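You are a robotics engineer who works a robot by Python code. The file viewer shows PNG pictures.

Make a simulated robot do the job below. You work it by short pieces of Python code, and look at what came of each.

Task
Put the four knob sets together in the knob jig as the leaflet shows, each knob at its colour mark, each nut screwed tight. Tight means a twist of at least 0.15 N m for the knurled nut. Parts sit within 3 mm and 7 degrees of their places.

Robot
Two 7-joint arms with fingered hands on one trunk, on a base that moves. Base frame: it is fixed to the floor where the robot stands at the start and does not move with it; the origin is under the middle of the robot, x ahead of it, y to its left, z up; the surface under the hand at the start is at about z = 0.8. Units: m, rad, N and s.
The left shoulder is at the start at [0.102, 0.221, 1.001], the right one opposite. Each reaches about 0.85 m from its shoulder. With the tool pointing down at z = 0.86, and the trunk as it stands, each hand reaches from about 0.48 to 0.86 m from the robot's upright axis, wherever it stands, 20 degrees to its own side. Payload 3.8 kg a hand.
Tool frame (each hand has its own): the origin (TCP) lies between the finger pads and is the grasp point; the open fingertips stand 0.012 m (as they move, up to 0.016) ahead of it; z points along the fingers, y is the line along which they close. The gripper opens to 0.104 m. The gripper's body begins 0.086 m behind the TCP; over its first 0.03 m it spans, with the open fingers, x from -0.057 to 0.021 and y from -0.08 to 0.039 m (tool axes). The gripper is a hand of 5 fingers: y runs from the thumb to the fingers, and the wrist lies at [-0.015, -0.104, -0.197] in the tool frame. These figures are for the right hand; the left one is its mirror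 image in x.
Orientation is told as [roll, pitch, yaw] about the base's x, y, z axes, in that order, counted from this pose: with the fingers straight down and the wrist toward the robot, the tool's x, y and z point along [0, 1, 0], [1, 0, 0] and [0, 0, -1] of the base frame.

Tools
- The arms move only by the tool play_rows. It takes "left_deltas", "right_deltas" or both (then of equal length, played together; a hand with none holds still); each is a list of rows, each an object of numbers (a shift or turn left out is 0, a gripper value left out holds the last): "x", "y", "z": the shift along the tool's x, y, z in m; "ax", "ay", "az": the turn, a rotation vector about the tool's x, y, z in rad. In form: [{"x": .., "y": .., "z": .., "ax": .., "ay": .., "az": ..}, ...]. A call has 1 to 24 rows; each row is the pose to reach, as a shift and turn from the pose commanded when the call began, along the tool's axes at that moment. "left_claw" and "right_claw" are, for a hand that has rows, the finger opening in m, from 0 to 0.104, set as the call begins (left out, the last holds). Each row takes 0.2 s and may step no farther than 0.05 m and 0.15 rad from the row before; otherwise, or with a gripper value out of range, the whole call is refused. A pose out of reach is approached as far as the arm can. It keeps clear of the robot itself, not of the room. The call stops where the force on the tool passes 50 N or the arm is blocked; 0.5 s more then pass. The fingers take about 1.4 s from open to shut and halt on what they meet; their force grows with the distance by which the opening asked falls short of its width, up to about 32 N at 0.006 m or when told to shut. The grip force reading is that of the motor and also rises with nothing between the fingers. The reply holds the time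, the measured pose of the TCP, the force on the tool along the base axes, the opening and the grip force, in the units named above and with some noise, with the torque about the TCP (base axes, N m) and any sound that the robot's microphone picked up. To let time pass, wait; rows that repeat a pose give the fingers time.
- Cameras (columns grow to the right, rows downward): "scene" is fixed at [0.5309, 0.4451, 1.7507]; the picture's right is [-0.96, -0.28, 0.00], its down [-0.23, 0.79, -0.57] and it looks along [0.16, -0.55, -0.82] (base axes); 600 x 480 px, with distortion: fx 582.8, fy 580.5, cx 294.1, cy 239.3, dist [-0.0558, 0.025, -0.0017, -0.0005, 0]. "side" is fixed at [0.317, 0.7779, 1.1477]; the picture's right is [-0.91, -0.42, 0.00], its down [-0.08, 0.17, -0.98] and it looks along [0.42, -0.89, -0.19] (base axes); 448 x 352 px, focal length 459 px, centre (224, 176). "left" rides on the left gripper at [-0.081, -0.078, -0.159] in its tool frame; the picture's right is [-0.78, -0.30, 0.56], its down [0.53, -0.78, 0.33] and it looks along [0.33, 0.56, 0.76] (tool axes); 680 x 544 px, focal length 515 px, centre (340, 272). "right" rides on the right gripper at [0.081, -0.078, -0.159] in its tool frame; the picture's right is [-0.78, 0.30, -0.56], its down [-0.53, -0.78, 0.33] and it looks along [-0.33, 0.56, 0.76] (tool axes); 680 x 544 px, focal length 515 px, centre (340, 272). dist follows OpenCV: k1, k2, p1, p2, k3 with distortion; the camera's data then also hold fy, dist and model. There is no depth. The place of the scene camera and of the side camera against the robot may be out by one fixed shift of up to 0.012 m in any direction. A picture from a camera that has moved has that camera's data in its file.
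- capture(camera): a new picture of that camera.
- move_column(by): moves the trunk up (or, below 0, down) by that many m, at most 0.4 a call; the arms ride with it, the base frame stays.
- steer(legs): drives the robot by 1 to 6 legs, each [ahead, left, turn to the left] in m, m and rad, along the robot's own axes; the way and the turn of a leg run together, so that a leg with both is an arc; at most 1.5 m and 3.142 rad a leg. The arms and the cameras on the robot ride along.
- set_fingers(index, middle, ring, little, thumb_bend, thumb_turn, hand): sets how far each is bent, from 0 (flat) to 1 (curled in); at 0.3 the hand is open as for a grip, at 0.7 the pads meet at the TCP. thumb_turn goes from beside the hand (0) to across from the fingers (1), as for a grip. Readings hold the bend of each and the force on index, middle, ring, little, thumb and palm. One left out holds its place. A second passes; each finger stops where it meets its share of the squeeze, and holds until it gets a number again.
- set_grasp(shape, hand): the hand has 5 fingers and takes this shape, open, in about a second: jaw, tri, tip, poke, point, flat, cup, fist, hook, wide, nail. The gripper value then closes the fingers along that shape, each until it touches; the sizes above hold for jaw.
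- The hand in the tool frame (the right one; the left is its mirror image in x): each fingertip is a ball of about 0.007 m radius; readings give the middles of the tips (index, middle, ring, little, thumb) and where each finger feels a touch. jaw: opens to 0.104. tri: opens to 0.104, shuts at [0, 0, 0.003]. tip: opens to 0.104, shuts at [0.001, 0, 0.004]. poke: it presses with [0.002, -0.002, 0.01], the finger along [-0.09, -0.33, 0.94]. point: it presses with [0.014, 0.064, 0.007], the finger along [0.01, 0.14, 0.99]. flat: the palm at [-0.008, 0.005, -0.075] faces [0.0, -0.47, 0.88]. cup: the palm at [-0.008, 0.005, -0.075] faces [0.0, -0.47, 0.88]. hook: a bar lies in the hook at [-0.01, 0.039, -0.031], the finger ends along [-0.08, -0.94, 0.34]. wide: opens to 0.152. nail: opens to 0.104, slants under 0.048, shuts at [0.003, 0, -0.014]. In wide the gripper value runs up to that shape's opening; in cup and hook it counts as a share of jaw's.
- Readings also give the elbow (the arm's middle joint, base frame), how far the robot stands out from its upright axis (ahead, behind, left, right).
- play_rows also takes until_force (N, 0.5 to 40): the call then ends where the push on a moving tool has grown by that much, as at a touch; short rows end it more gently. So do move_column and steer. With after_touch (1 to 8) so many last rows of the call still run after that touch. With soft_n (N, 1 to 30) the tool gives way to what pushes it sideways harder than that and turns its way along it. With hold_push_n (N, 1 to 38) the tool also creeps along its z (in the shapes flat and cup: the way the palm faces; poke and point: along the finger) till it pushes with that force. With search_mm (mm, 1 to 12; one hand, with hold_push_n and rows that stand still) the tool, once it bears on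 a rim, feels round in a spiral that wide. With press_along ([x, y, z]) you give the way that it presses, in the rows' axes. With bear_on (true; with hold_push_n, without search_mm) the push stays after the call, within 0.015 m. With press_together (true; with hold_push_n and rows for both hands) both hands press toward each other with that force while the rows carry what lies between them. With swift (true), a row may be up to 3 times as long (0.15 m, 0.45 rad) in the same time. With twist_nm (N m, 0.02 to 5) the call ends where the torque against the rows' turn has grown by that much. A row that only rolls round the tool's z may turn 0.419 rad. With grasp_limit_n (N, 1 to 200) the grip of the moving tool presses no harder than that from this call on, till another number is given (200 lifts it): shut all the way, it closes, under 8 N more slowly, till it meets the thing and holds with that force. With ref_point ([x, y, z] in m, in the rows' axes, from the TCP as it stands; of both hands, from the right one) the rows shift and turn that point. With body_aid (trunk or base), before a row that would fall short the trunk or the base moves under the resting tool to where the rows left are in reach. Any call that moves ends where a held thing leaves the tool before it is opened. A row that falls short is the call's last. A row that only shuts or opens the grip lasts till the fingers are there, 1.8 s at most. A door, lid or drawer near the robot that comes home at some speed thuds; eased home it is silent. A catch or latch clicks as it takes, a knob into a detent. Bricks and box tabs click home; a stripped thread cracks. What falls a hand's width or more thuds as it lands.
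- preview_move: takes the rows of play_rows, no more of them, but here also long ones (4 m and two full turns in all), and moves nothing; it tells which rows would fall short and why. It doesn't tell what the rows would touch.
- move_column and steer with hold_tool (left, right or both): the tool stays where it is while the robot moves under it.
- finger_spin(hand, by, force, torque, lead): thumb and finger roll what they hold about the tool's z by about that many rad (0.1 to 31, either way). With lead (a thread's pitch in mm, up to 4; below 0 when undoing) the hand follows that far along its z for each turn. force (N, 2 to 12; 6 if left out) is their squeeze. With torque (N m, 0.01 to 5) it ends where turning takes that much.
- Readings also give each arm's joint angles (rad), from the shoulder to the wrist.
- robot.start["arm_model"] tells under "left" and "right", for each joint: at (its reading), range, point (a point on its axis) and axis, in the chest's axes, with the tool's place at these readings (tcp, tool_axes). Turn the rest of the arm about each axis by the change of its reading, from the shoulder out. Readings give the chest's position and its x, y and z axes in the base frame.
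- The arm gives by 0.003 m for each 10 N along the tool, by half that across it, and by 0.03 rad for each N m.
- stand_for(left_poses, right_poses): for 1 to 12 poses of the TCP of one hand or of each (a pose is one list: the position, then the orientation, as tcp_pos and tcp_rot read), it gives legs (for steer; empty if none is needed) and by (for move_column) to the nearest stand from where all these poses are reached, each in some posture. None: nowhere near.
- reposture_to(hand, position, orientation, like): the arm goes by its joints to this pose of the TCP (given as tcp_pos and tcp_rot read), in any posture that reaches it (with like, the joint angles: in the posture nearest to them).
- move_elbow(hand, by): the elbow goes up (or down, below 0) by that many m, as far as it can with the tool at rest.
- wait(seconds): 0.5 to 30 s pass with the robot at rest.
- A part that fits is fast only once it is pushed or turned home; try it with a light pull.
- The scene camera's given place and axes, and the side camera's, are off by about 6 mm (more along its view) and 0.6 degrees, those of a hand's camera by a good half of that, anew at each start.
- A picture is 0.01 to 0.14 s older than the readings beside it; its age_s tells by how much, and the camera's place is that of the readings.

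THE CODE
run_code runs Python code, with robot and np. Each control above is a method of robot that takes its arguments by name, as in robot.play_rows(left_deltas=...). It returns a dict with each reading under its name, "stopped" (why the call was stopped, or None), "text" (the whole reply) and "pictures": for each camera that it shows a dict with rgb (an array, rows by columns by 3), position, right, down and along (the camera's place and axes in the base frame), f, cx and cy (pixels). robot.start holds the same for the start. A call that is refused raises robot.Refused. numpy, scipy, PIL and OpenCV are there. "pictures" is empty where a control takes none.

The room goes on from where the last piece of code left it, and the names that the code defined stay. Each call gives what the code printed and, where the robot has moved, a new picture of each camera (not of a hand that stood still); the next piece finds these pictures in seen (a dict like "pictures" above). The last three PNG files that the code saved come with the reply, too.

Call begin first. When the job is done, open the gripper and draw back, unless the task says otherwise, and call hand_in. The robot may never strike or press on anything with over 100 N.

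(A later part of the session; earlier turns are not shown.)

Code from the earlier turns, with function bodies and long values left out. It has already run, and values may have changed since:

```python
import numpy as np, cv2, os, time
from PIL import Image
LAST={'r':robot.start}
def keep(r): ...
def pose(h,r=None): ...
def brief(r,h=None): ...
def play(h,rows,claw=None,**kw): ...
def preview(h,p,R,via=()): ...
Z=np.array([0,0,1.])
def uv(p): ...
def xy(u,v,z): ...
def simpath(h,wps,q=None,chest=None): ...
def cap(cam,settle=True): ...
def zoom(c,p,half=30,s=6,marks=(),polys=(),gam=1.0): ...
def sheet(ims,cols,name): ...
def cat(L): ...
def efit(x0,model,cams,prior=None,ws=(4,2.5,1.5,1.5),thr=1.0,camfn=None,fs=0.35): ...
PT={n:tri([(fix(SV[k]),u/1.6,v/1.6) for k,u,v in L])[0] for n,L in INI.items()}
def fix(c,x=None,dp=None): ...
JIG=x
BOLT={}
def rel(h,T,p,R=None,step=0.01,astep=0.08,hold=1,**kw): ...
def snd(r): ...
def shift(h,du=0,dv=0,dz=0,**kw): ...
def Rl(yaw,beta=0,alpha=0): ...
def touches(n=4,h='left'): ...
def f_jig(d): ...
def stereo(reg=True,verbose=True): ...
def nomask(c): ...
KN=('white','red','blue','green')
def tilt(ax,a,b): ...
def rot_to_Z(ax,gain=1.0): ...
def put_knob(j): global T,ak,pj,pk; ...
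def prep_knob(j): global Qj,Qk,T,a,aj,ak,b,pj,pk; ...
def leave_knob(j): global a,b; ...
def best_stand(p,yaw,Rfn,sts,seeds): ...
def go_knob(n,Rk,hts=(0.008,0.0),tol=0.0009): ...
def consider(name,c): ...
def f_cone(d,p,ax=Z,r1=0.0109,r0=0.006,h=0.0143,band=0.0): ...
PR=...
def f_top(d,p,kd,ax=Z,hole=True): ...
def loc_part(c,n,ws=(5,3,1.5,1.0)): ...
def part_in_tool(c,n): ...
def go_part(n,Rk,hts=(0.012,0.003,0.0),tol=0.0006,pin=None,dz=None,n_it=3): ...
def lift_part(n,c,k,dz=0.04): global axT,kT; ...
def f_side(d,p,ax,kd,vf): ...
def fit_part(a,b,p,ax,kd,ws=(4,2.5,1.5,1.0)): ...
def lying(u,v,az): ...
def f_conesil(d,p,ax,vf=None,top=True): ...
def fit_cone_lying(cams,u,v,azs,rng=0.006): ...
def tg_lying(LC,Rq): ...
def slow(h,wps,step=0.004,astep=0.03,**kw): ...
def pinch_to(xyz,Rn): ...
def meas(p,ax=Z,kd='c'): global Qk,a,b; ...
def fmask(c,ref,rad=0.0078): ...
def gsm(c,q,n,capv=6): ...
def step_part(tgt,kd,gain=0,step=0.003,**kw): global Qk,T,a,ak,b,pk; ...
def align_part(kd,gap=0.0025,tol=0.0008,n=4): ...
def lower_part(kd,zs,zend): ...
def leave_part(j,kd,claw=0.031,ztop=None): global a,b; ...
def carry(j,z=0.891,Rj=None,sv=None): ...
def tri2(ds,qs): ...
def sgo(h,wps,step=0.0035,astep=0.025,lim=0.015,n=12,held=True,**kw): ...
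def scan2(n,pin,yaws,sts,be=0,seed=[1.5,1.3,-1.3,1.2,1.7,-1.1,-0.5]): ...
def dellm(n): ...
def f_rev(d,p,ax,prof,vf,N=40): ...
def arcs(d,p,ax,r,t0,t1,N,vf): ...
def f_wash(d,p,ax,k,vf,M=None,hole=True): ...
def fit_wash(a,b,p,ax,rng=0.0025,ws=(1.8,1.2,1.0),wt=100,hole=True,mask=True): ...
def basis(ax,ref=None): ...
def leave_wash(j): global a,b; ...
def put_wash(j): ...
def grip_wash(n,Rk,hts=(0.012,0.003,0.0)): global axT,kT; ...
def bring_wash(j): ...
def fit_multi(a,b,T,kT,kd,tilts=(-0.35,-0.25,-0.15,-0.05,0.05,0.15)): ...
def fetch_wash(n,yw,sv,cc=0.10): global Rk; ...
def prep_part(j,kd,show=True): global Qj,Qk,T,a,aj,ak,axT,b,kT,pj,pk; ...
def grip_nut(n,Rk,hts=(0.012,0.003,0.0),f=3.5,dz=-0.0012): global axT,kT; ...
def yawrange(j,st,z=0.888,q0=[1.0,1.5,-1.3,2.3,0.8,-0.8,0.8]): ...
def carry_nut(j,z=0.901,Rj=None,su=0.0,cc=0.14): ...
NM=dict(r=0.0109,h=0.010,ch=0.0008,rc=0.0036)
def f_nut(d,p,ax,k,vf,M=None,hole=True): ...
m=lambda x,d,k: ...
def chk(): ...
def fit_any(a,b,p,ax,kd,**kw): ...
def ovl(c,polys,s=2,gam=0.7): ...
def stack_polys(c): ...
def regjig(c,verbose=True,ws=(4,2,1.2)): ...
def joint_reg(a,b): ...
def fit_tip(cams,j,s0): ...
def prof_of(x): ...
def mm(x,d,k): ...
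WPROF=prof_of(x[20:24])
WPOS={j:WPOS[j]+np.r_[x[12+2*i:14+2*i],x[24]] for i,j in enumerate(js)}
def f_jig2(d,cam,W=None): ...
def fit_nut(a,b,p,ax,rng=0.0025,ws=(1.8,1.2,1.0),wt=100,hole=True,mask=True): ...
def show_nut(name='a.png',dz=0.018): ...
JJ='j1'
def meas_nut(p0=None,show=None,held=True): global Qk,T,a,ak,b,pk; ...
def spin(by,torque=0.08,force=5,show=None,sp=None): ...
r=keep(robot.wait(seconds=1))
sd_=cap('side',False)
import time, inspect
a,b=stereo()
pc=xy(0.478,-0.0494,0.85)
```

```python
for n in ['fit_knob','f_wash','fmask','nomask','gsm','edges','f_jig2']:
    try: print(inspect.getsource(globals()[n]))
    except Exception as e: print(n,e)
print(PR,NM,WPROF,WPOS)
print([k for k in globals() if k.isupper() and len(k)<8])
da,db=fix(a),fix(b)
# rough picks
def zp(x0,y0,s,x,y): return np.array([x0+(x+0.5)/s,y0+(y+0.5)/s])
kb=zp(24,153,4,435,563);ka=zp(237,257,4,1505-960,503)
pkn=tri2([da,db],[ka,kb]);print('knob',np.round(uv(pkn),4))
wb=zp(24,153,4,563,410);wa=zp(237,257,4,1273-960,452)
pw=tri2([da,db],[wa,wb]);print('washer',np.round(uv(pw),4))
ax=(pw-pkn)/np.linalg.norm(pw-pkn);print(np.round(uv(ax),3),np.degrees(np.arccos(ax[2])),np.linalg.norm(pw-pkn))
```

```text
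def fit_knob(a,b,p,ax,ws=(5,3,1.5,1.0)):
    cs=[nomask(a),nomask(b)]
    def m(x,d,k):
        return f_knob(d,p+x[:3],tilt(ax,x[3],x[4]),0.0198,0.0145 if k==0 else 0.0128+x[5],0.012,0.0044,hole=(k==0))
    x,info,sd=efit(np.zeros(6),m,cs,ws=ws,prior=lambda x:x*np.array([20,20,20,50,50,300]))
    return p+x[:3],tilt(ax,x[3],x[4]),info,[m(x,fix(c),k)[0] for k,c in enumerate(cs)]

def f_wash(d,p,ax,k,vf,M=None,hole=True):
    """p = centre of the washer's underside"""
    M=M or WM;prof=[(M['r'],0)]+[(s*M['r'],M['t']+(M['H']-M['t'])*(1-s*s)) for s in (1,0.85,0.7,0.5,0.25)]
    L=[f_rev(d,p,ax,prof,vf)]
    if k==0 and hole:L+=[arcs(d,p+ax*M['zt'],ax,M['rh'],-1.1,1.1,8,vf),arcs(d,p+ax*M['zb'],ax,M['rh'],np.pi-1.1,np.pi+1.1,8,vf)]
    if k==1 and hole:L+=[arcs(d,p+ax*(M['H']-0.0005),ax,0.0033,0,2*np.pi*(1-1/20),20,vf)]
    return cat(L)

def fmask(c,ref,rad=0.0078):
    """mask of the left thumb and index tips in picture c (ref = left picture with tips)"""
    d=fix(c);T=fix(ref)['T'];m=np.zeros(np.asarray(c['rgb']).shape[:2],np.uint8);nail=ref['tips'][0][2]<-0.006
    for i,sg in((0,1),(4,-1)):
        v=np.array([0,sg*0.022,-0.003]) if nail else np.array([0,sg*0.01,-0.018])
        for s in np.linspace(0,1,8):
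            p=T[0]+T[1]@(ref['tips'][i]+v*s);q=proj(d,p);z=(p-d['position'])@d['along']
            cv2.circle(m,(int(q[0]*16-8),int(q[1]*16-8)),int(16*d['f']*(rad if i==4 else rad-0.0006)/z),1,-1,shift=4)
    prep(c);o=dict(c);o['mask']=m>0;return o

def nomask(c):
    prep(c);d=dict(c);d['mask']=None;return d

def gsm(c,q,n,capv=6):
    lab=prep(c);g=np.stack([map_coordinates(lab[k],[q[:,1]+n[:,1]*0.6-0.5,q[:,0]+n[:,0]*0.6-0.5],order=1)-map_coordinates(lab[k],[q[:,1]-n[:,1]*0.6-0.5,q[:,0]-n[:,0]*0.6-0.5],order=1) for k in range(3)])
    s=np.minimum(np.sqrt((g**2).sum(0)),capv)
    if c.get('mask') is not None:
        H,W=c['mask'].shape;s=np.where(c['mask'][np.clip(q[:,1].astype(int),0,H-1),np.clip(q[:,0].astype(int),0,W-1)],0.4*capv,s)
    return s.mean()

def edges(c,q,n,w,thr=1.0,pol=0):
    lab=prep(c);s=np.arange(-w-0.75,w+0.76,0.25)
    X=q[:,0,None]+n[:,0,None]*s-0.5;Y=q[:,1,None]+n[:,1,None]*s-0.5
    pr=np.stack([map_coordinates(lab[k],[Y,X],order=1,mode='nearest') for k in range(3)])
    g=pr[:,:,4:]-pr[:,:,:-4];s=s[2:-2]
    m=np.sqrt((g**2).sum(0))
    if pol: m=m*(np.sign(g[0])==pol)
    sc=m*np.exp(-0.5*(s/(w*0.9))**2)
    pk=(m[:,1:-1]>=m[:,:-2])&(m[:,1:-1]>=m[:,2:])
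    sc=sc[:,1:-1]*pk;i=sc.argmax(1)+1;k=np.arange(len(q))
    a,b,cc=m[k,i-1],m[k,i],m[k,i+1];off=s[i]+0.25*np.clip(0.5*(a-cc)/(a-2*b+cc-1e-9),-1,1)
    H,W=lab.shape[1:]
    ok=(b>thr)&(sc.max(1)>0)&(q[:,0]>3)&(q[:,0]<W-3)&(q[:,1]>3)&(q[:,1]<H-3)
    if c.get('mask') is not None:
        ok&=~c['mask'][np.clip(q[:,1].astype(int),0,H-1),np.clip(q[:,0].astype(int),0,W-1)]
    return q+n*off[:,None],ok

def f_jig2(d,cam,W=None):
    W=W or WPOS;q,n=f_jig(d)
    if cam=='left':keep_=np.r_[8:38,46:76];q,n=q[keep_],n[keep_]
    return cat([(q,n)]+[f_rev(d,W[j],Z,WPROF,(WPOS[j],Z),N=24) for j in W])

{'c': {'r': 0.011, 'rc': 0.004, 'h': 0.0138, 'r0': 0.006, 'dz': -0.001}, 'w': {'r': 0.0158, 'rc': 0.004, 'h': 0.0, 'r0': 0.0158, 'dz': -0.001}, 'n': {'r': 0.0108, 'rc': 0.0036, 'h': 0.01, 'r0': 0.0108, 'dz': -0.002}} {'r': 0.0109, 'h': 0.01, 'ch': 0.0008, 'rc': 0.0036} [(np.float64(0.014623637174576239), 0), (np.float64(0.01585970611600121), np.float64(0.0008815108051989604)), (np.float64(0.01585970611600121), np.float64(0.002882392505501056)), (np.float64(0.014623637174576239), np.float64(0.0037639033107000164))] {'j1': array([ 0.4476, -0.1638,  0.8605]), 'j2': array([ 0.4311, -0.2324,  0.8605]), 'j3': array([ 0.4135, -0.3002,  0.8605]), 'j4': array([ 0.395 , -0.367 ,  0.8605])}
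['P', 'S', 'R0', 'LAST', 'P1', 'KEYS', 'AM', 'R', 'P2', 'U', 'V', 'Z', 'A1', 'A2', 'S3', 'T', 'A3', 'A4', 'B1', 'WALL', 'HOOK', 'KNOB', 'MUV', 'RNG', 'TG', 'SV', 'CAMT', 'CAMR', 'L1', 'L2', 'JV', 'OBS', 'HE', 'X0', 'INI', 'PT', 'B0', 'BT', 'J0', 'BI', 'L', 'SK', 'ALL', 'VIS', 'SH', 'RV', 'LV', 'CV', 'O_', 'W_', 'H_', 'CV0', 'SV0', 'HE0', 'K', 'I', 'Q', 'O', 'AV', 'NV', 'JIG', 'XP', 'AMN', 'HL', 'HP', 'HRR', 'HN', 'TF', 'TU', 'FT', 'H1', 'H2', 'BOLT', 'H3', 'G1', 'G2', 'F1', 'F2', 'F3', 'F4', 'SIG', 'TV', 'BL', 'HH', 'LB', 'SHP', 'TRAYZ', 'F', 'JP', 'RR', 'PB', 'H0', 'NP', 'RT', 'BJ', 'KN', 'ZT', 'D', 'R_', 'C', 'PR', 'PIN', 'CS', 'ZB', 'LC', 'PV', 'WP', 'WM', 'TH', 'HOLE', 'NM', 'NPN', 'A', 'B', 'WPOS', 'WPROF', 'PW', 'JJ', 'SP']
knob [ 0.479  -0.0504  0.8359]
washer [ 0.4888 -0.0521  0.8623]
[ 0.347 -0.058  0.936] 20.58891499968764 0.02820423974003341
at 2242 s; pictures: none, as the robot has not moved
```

```python
print(BOLT,JIG,KN if not isinstance(KN,dict) else KN)
WUSE=['j2','j3','j4']
def f_jig2(d,cam,W=None):
    W=W or WPOS;q,n=f_jig(d)
    if cam=='left':keep_=np.r_[8:38,46:76];q,n=q[keep_],n[keep_]
    return cat([(q,n)]+[f_rev(d,W[j],Z,WPROF,(WPOS[j],Z),N=24) for j in WUSE])
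regjig(a);regjig(b)
def ell(r,h,n=13): return [(r*np.cos(t),h*np.sin(t)) for t in np.linspace(-1.35,1.35,n)]
# reference: blue knob
p2=xy(0.4743,-0.1198,0.834)
m=lambda x,d,k:f_rev(d,p2+x[:3],Z,ell(x[3],x[4]),(p2,Z))
x,info,sd=efit([0,0,0,0.0198,0.0125],m,[nomask(a),nomask(b)],ws=(4,2,1.2))
print('blue',np.round(uv(p2+x[:3]),4),x[3:],info)
Q=[m(x,fix(c),k)[0] for k,c in enumerate((a,b))]
sheet([zoom(b,p2,half=60,s=7,gam=0.7,polys=[Q[1]]),zoom(a,p2,half=60,s=7,gam=0.7,polys=[Q[0]])],2,'c.png')
```

```text
{2: (array([ 0.9133, -0.275 ,  0.8234]), np.float64(0.004176942238149647), array([ 0.9134, -0.2752,  0.8794])), 3: (array([ 0.9016, -0.3234,  0.8233]), np.float64(-0.0005676813223185221), array([ 0.9016, -0.3235,  0.8796])), 4: (array([ 0.8897, -0.3724,  0.8232]), np.float64(0.019100712954539096), array([ 0.8897, -0.3723,  0.8796]))} [ 0.4737 -0.155   0.8206 -0.0043  0.0279  0.1448] ('white', 'red', 'blue', 'green')
  reg left [-0.8 -0.   0.3 -0.1  0.5 -0.5] [(95, 132, 0.19)]
  reg right [-0.1  0.4 -0.4 -0.4  0.6  0.1] [(69, 148, 0.2)]
blue [ 0.4739 -0.1203  0.8343] [0.0199 0.013 ] [(29, 40, 0.42), (37, 40, 0.38)]
at 2242 s; pictures: c.png
```

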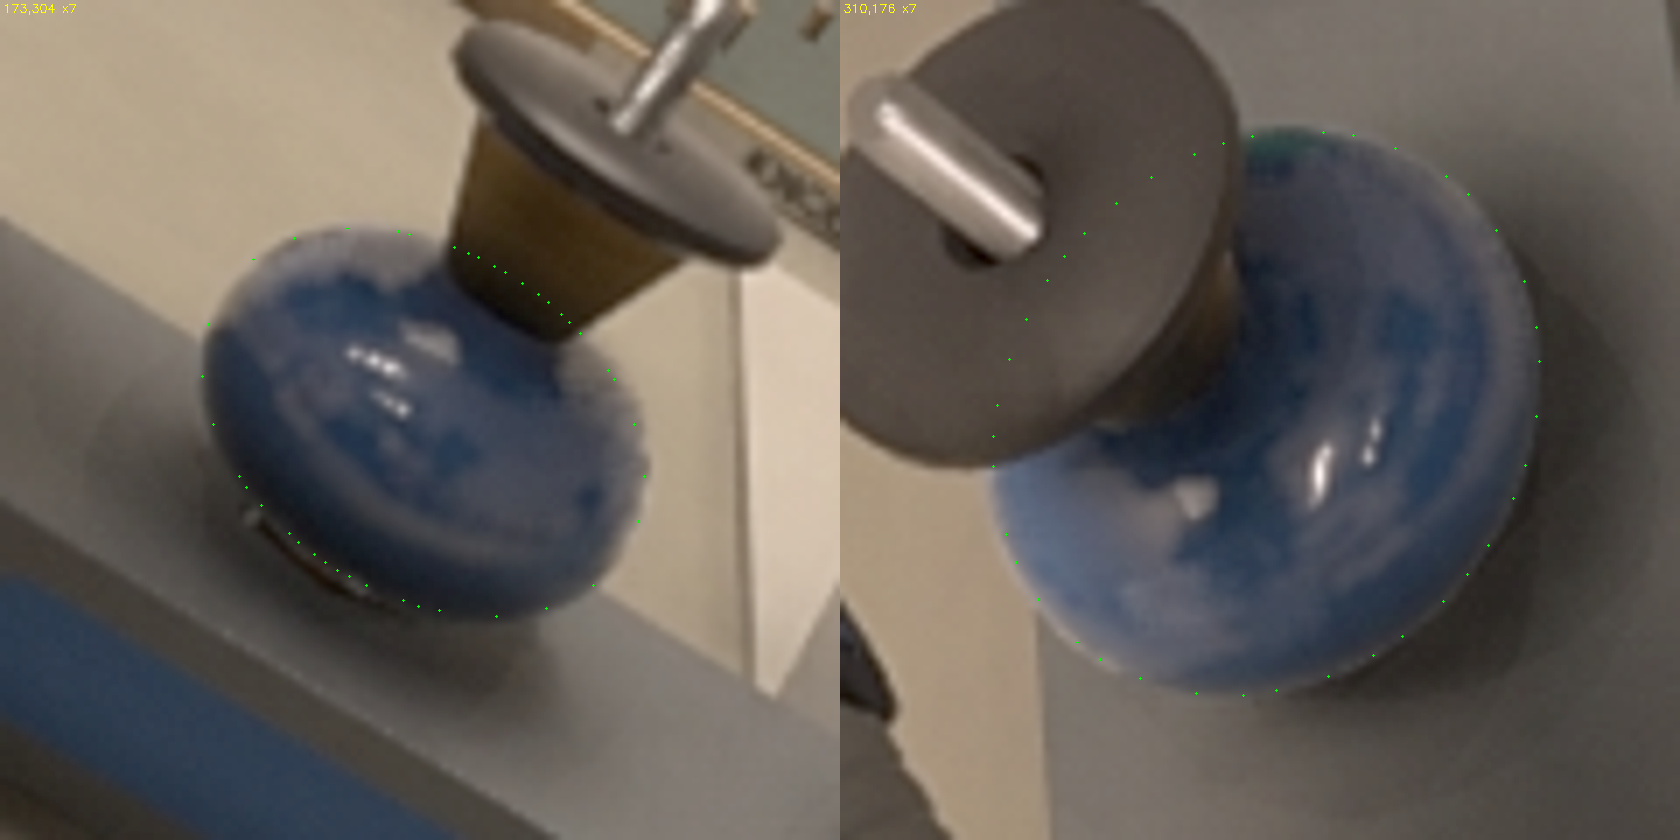

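```python
KPROF=ell(0.0199,0.013)
NPROF=[(0.0101,0),(0.0109,-0.0008),(0.0109,-0.0092),(0.0101,-0.01)]
def f_set(d,p,ax,hn,vf,k):
    L=[f_rev(d,p,ax,KPROF,vf,N=36),f_rev(d,p+ax*0.0262,ax,WPROF,(vf[0]+vf[1]*0.0262,vf[1]),N=36)]
    if hn is not None:
        pt=p+ax*hn;vt=(vf[0]+vf[1]*0.04,vf[1])
        L.append(f_nut(d,pt,ax,k,vt,hole=False))
    return cat(L)
def fit_set(a,b,p,ax,hn=0.0399,ws=(4,2.2,1.2),freeh=False):
    cs=[fmask(a,a),fmask(b,a)];vf=(p,ax)
    m=lambda x,d,k:f_set(d,p+x[:3],tilt(ax,x[3],x[4]),None if hn is None else hn+x[5],vf,k)
    x,info,sd=efit(np.zeros(6),m,cs,ws=ws,prior=lambda x:x*np.array([20,20,20,20,20,200 if freeh else 3000]))
    return p+x[:3],tilt(ax,x[3],x[4]),None if hn is None else hn+x[5],info,[m(x,fix(c),k)[0] for k,c in enumerate(cs)]
def show_set(name='c.png',half=(90,85)):
    pc=pK+aK*0.012
    sheet([zoom(b,pc,half=half[0]*3//4,s=7,gam=0.7,polys=[QK[1]]),zoom(a,pc,half=half[1],s=5,gam=0.7,polys=[QK[0]])],2,name)
pK,aK,hN,info,QK=fit_set(a,b,pkn,ax,freeh=True)
pK,aK,hN,info,QK=fit_set(a,b,pK,aK,hN,freeh=True,ws=(2,1.2))
print(np.round(uv(pK),4),np.round(uv(aK),3),np.degrees(np.arccos(aK[2])),hN,info)
print('head top centre',np.round(uv(pK-aK*0.012),4),'nut top',np.round(uv(pK+aK*hN),4))
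show_set()
```

```text
[ 0.48   -0.0509  0.8357] [ 0.357 -0.056  0.932] 21.20732591853223 0.04054503878121997 [(74, 116, 0.31), (89, 116, 0.34)]
head top centre [ 0.4757 -0.0502  0.8245] nut top [ 0.4945 -0.0531  0.8735]
at 2242 s; pictures: c.png
```

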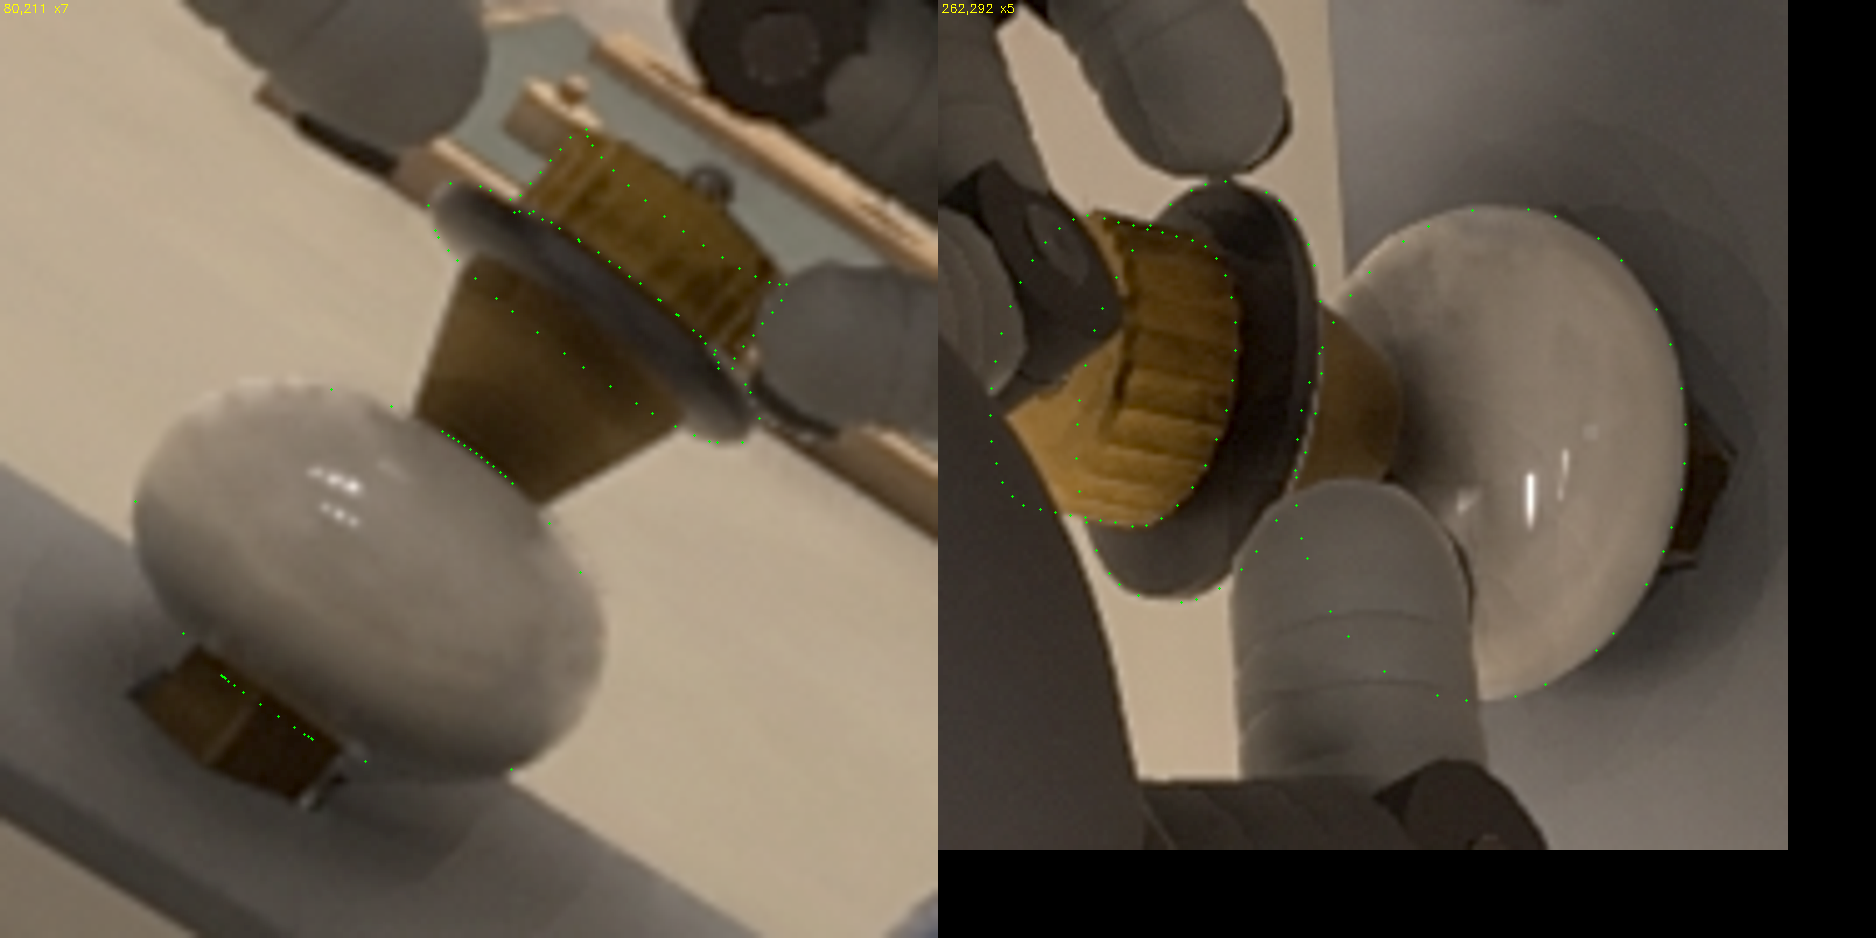

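```python
T=fix(a)['T'];r=LAST['r'];print(np.round(np.array(r['left_fingertips'])*1000,1).tolist(), r['left_width'])
dR=rot_to_Z(aK).T
Rg=dR@Rl(-1.3,0,-0.025)
pn=pK+aK*0.040
pg=pn-Rg@np.array([-0.0008,0,-0.0153])
ppre=pg+aK*0.016
print('grasp',np.round(uv(pg),4),'pre',np.round(uv(ppre),4),'now',np.round(uv(T[0]),4))
print(preview('left',ppre,Rg)[:200],LAST['r']['left_joint angles'])
print(simpath('left',[(T[0]+Z*0.016,T[1]),(ppre,Rg),(pg,Rg)]))
r=shift('left',du=-0.003,dz=0.004,step=0.001,until_force=1.5);brief(r,'left')
r=shift('left',dz=0.012,step=0.002,until_force=1.5);brief(r,'left')
a,b=stereo(verbose=False)
pK,aK,hN,info,QK=fit_set(a,b,pK,aK,hN,freeh=True,ws=(2,1.2))
print(np.round(uv(pK),4),np.round(uv(aK),3),np.degrees(np.arccos(aK[2])),hN,info);show_set()
```

```text
[[-1.9, 21.1, -13.2], [8.4, -2.4, -47.0], [25.5, -7.6, -54.6], [35.4, -7.7, -61.9], [-2.5, -20.7, -15.2]] 0.0261
grasp [ 0.4896 -0.0524  0.8584] pre [ 0.4954 -0.0533  0.8733] now [ 0.4765 -0.0502  0.8596]
every row is in reach
left fingertips at the last pose, as now bent (base frame): [[0.47, -0.196, 0.883], [0.49, -0.175, 0.915], [0.509, -0.172, 0.917], [0.522, -0.171, 0.92], [0.47, -0.154, 0.89]] [1.086, 1.758, -1.384, 2.323, 0.979, -0.595, 0.593]
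(array([ 1.0927,  1.6652, -1.3335,  2.0196,  1.8124, -0.6851,  0.0062]), {'hook': (0.102, 'lit'), 'knob': (0.275, 'wrist'), 'wall': (0.397, 'wrist'), 'table': (0.149, 'wrist')}, np.float64(1.322087291795437e-07))
left t 2243.1 p [0.4478, -0.1649, 0.8627] rot [-0.001, -0.02, -1.544] F [-0.5, -0.2, -0.4] M [0.02, 0.02, 0.02] w 0.0261 gf 0.0 stop None
left t 2244.8 p [0.4467, -0.1659, 0.8759] rot [-0.001, -0.02, -1.544] F [1.1, -0.4, -0.1] M [-0.01, -0.02, 0.0] w 0.0261 gf 0.0 stop None
[ 0.4802 -0.051   0.8354] [ 0.354 -0.053  0.934] 21.00110581697692 0.04069138879377064 [(77, 116, 0.27), (88, 116, 0.31)]
at 2245 s; pictures: scene, left, side, c.png
```

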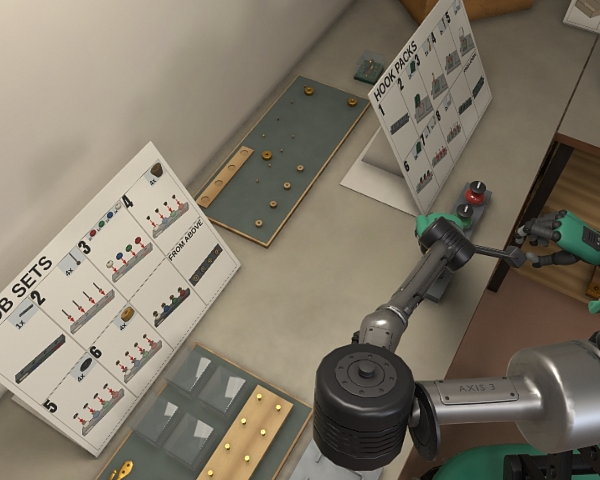

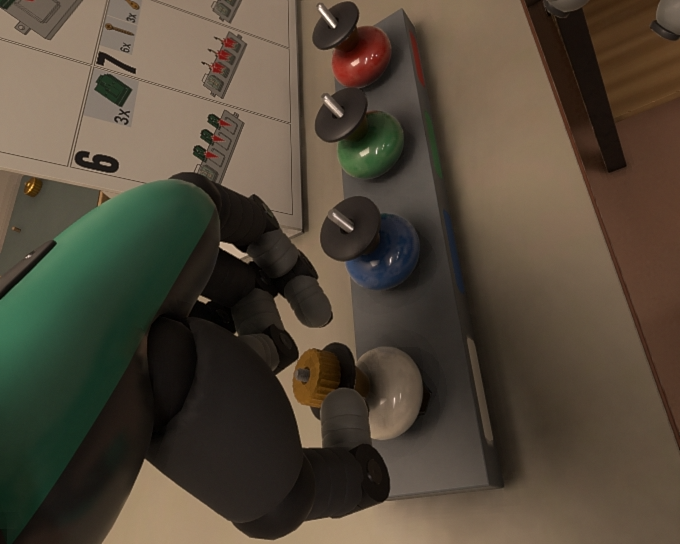

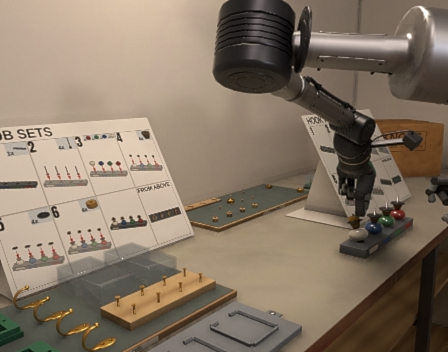

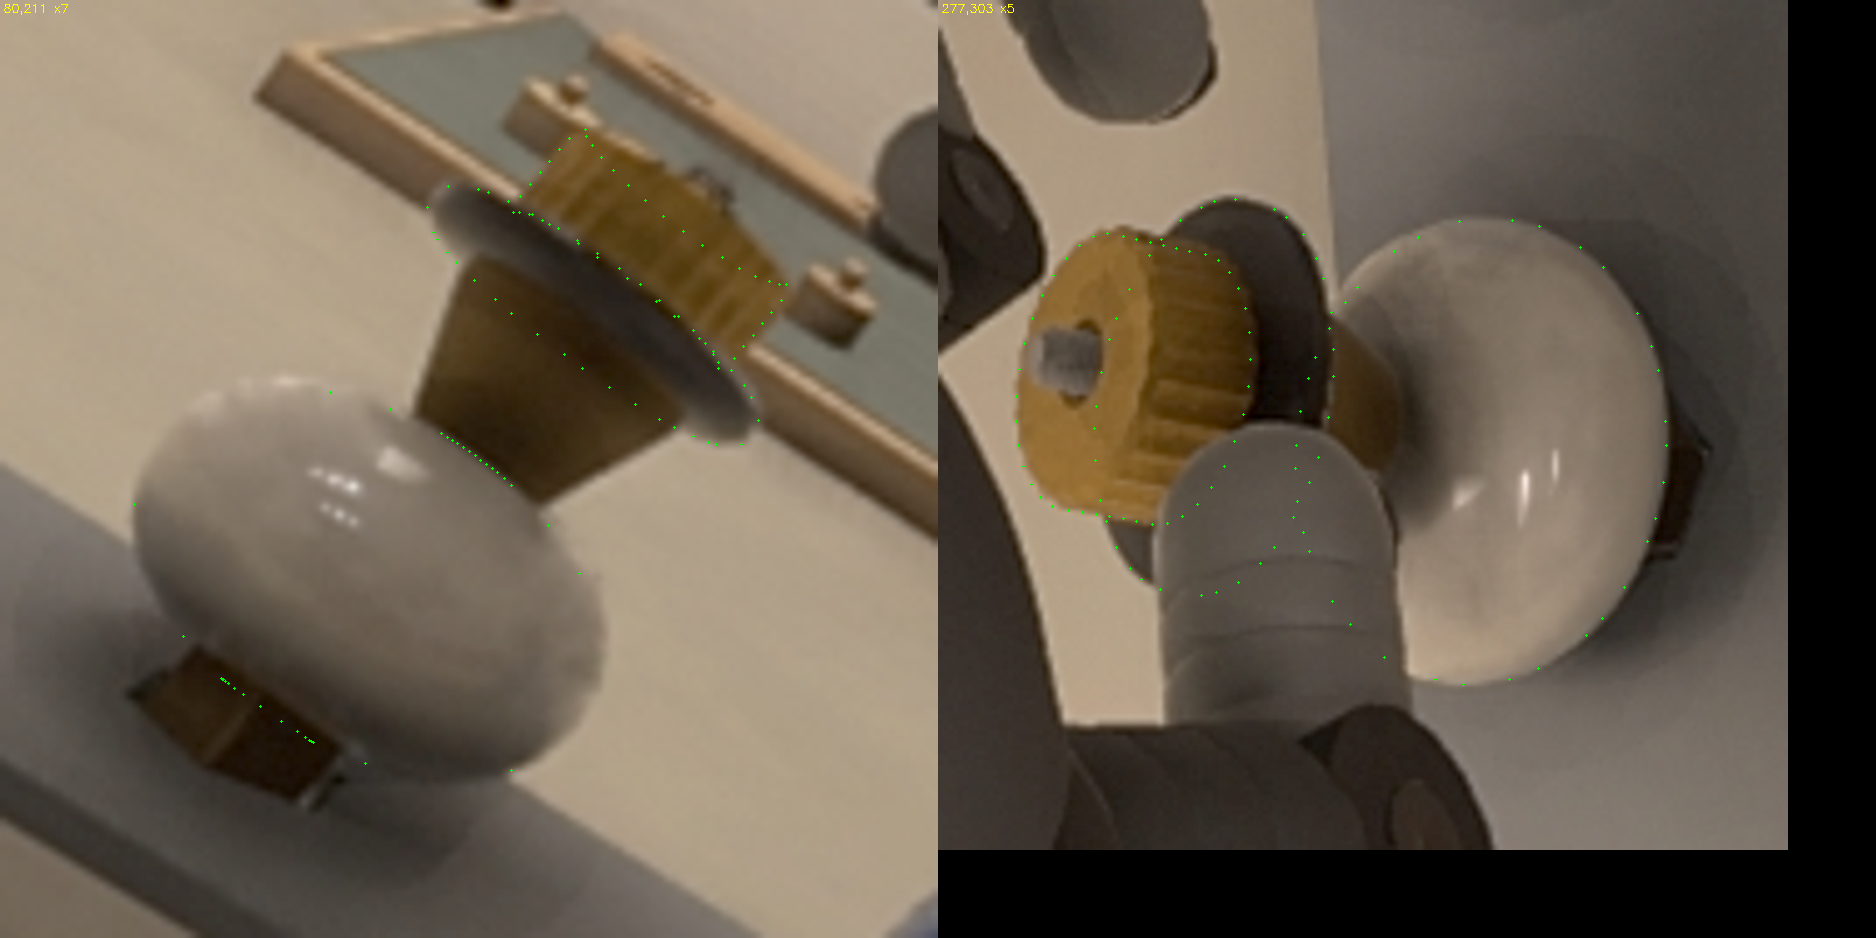

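```python
T=fix(a)['T']
dR=rot_to_Z(aK).T
Rg=dR@Rl(-1.3,0,-0.025)
pn=pK+aK*hN
GK=np.array([-0.0015,0,-0.0153])
r=rel('left',T,T[0]+Z*0.003,claw=0.032,step=0.002,hold=3)
T=pose('left')
r=rel('left',T,pn-Rg@GK+aK*0.016,Rg,step=0.002,astep=0.03,until_force=2);brief(r,'left')
def meas_set(show=True,ws=(2.5,1.5,1.2)):
    global a,b,T,pK,aK,hN,QK,pn
    a,b=stereo(verbose=False);T=fix(a)['T']
    pK,aK,hN,info,QK=fit_set(a,b,pK,aK,hN,freeh=True,ws=ws);pn=pK+aK*hN
    print('  knob',np.round(uv(pK-PT[JJ])[:2]*1000,1),'z',round(pK[2],4),'axis',np.round(uv(aK)[:2],3),'deg',round(np.degrees(np.arccos(aK[2])),1),'hN',round(hN,4),info,'nut in tool',np.round(T[1].T@(pn-T[0])*1000,1),'axis in tool',np.round((T[1].T@aK)[:2],3))
    if show:show_set()
meas_set()
print(np.round(np.array(r['left_fingertips'])*1000,1).tolist(), r['left_width'])
```

```text
left t 2249.6 p [0.4678, -0.1712, 0.8746] rot [-0.335, 0.124, -1.567] F [0.0, 0.2, 0.2] M [-0.04, 0.01, -0.01] w 0.0324 gf 0.0 stop None
  knob [ 5.9 -1.6] z 0.8355 axis [ 0.338 -0.06 ] deg 20.1 hN 0.0406 [(87, 116, 0.3), (88, 116, 0.35)] nut in tool [-1.9  1.3  1.7] axis in tool [-0.015  0.026]
[[-1.1, 23.3, -13.4], [8.4, -2.4, -47.0], [25.5, -7.6, -54.6], [35.4, -7.7, -61.9], [-2.2, -23.8, -15.1]] 0.0324
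at 2250 s; pictures: scene, left, side, c.png
```

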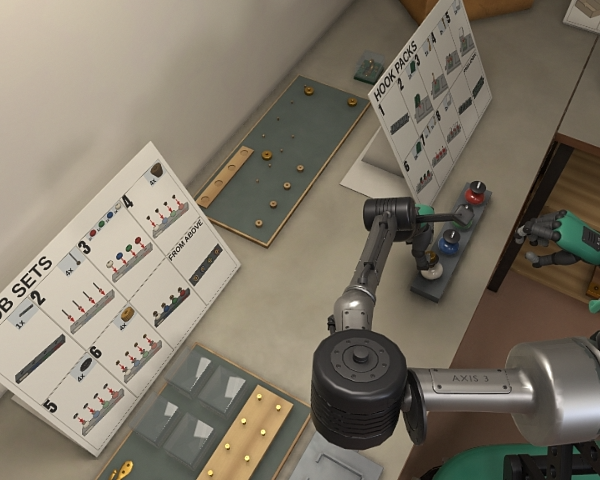

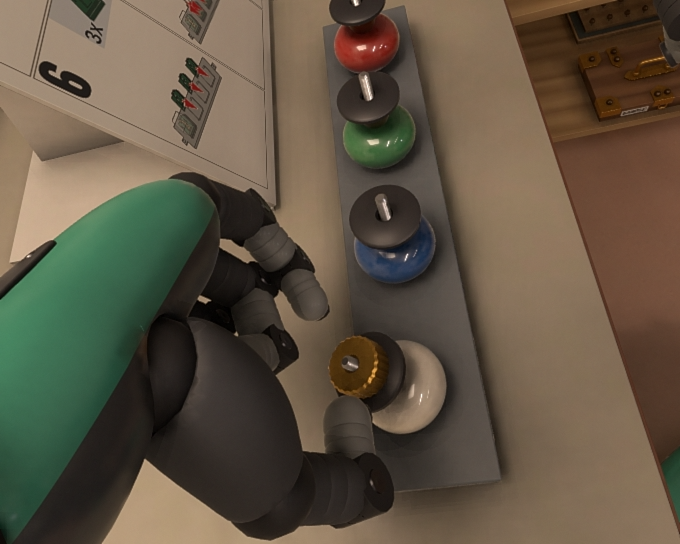

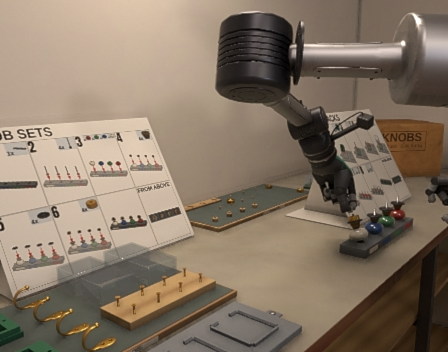

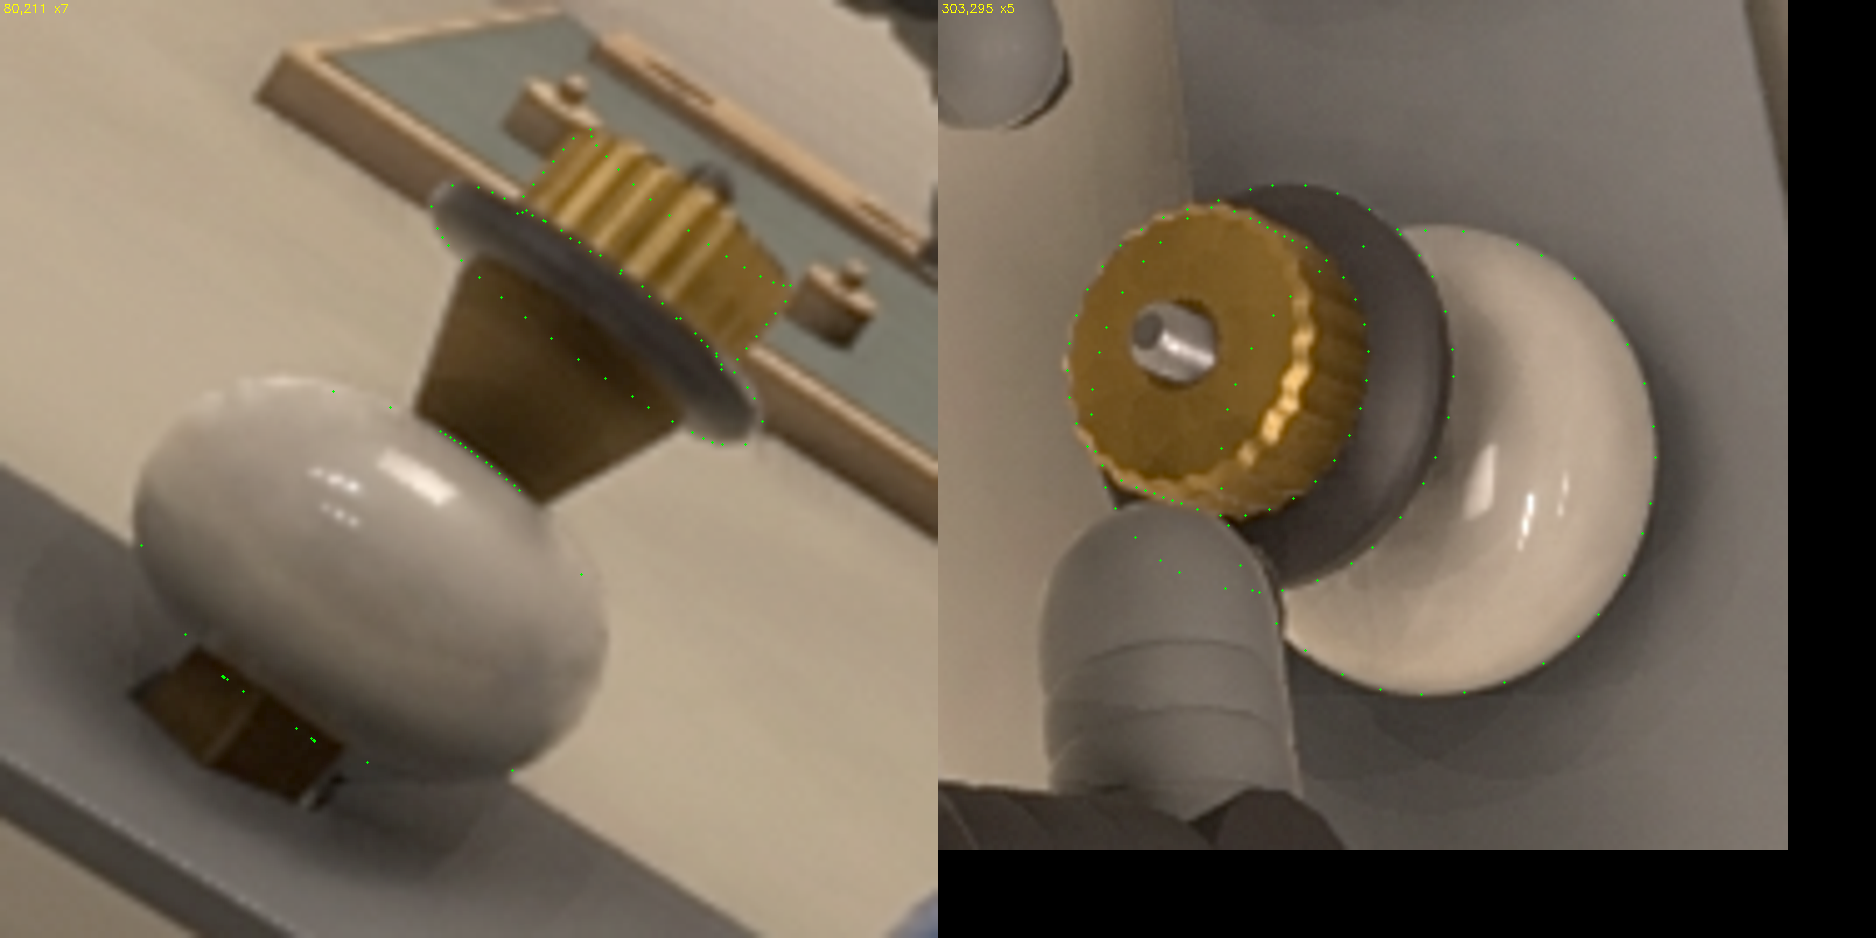

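```python
GK=np.array([-0.0021,-0.0003,-0.0155])
r=rel('left',T,pn-T[1]@GK+aK*0.003,step=0.002,until_force=1.5);meas_set(False)
r=rel('left',T,pn-T[1]@GK,step=0.001,until_force=1.5);brief(r,'left');meas_set()
```

```text
knob [ 5.7 -1.7] z 0.8356 axis [ 0.344 -0.056] deg 20.4 hN 0.0405 [(83, 116, 0.36), (83, 116, 0.32)] nut in tool [ -2.5  -1.5 -13.5] axis in tool [-0.008  0.023]
left t 2253.6 p [0.4633, -0.1708, 0.8591] rot [-0.334, 0.124, -1.567] F [-0.7, -0.5, 0.2] M [0.0, 0.03, 0.01] w 0.0324 gf 0.2 stop None
  knob [ 6.  -1.9] z 0.8355 axis [ 0.341 -0.054] deg 20.2 hN 0.0406 [(82, 116, 0.3), (82, 116, 0.3)] nut in tool [ -2.2  -0.4 -15.5] axis in tool [-0.01   0.019]
at 2254 s; pictures: scene, left, side, c.png
```

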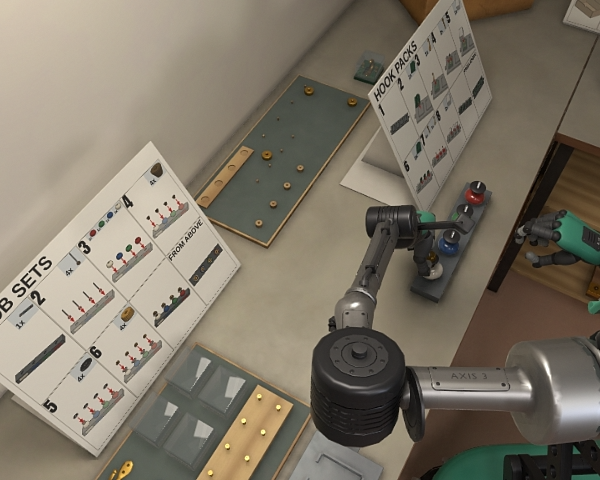

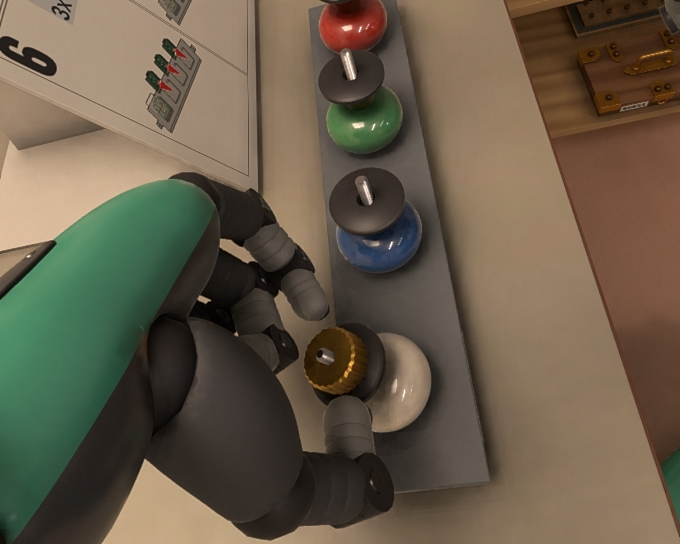

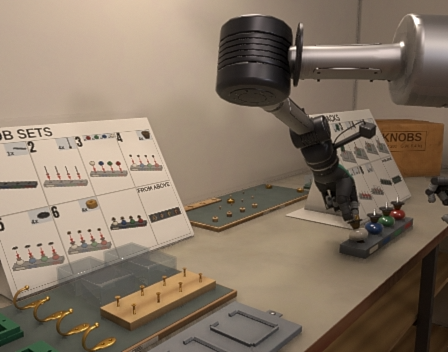

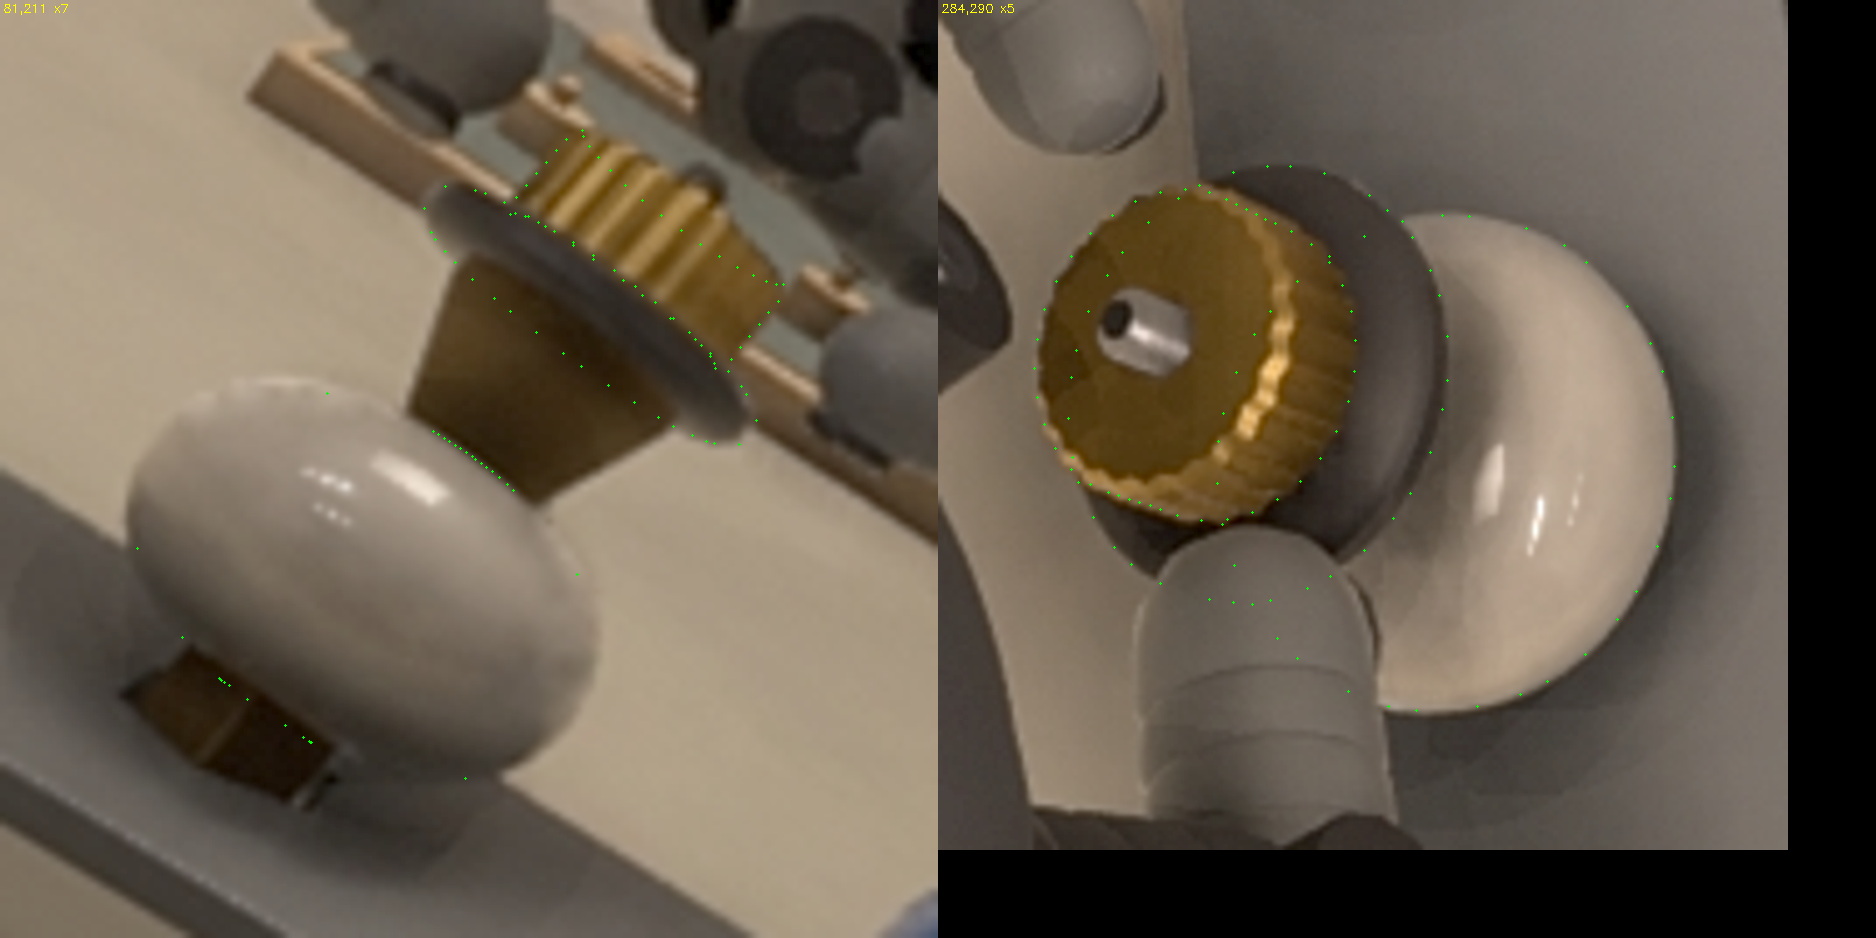

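```python
GK=np.array([-0.0021,-0.0003,-0.0164])
r=rel('left',T,pn-T[1]@GK,step=0.0005,until_force=1.5)
r=play('left',[{}]*3,claw=0,grasp_limit_n=5);brief(r,'left');snd(r)
touches(2);meas_set()
```

```text
left t 2256.8 p [0.463, -0.17, 0.8567] rot [-0.334, 0.124, -1.567] F [-0.4, 0.5, 0.1] M [-0.01, 0.02, 0.01] w 0.0159 gf 5.2 stop None
  touch [[-1.8, 10.0, -12.3], [-2.6, -11.0, -14.1]] ff 5.7 5.8 w 0.0159 tips [[-3.4, 15.2, -12.5], [-3.5, -16.8, -15.1]] F [ 0.05 -0.14  0.66] z 0.8567
  knob [ 5.3 -1.1] z 0.8355 axis [ 0.349 -0.08 ] deg 21.0 hN 0.0408 [(62, 116, 0.39), (70, 116, 0.25)] nut in tool [ -2.7   1.1 -16.8] axis in tool [-0.008  0.048]
at 2258 s; pictures: scene, left, side, c.png
```

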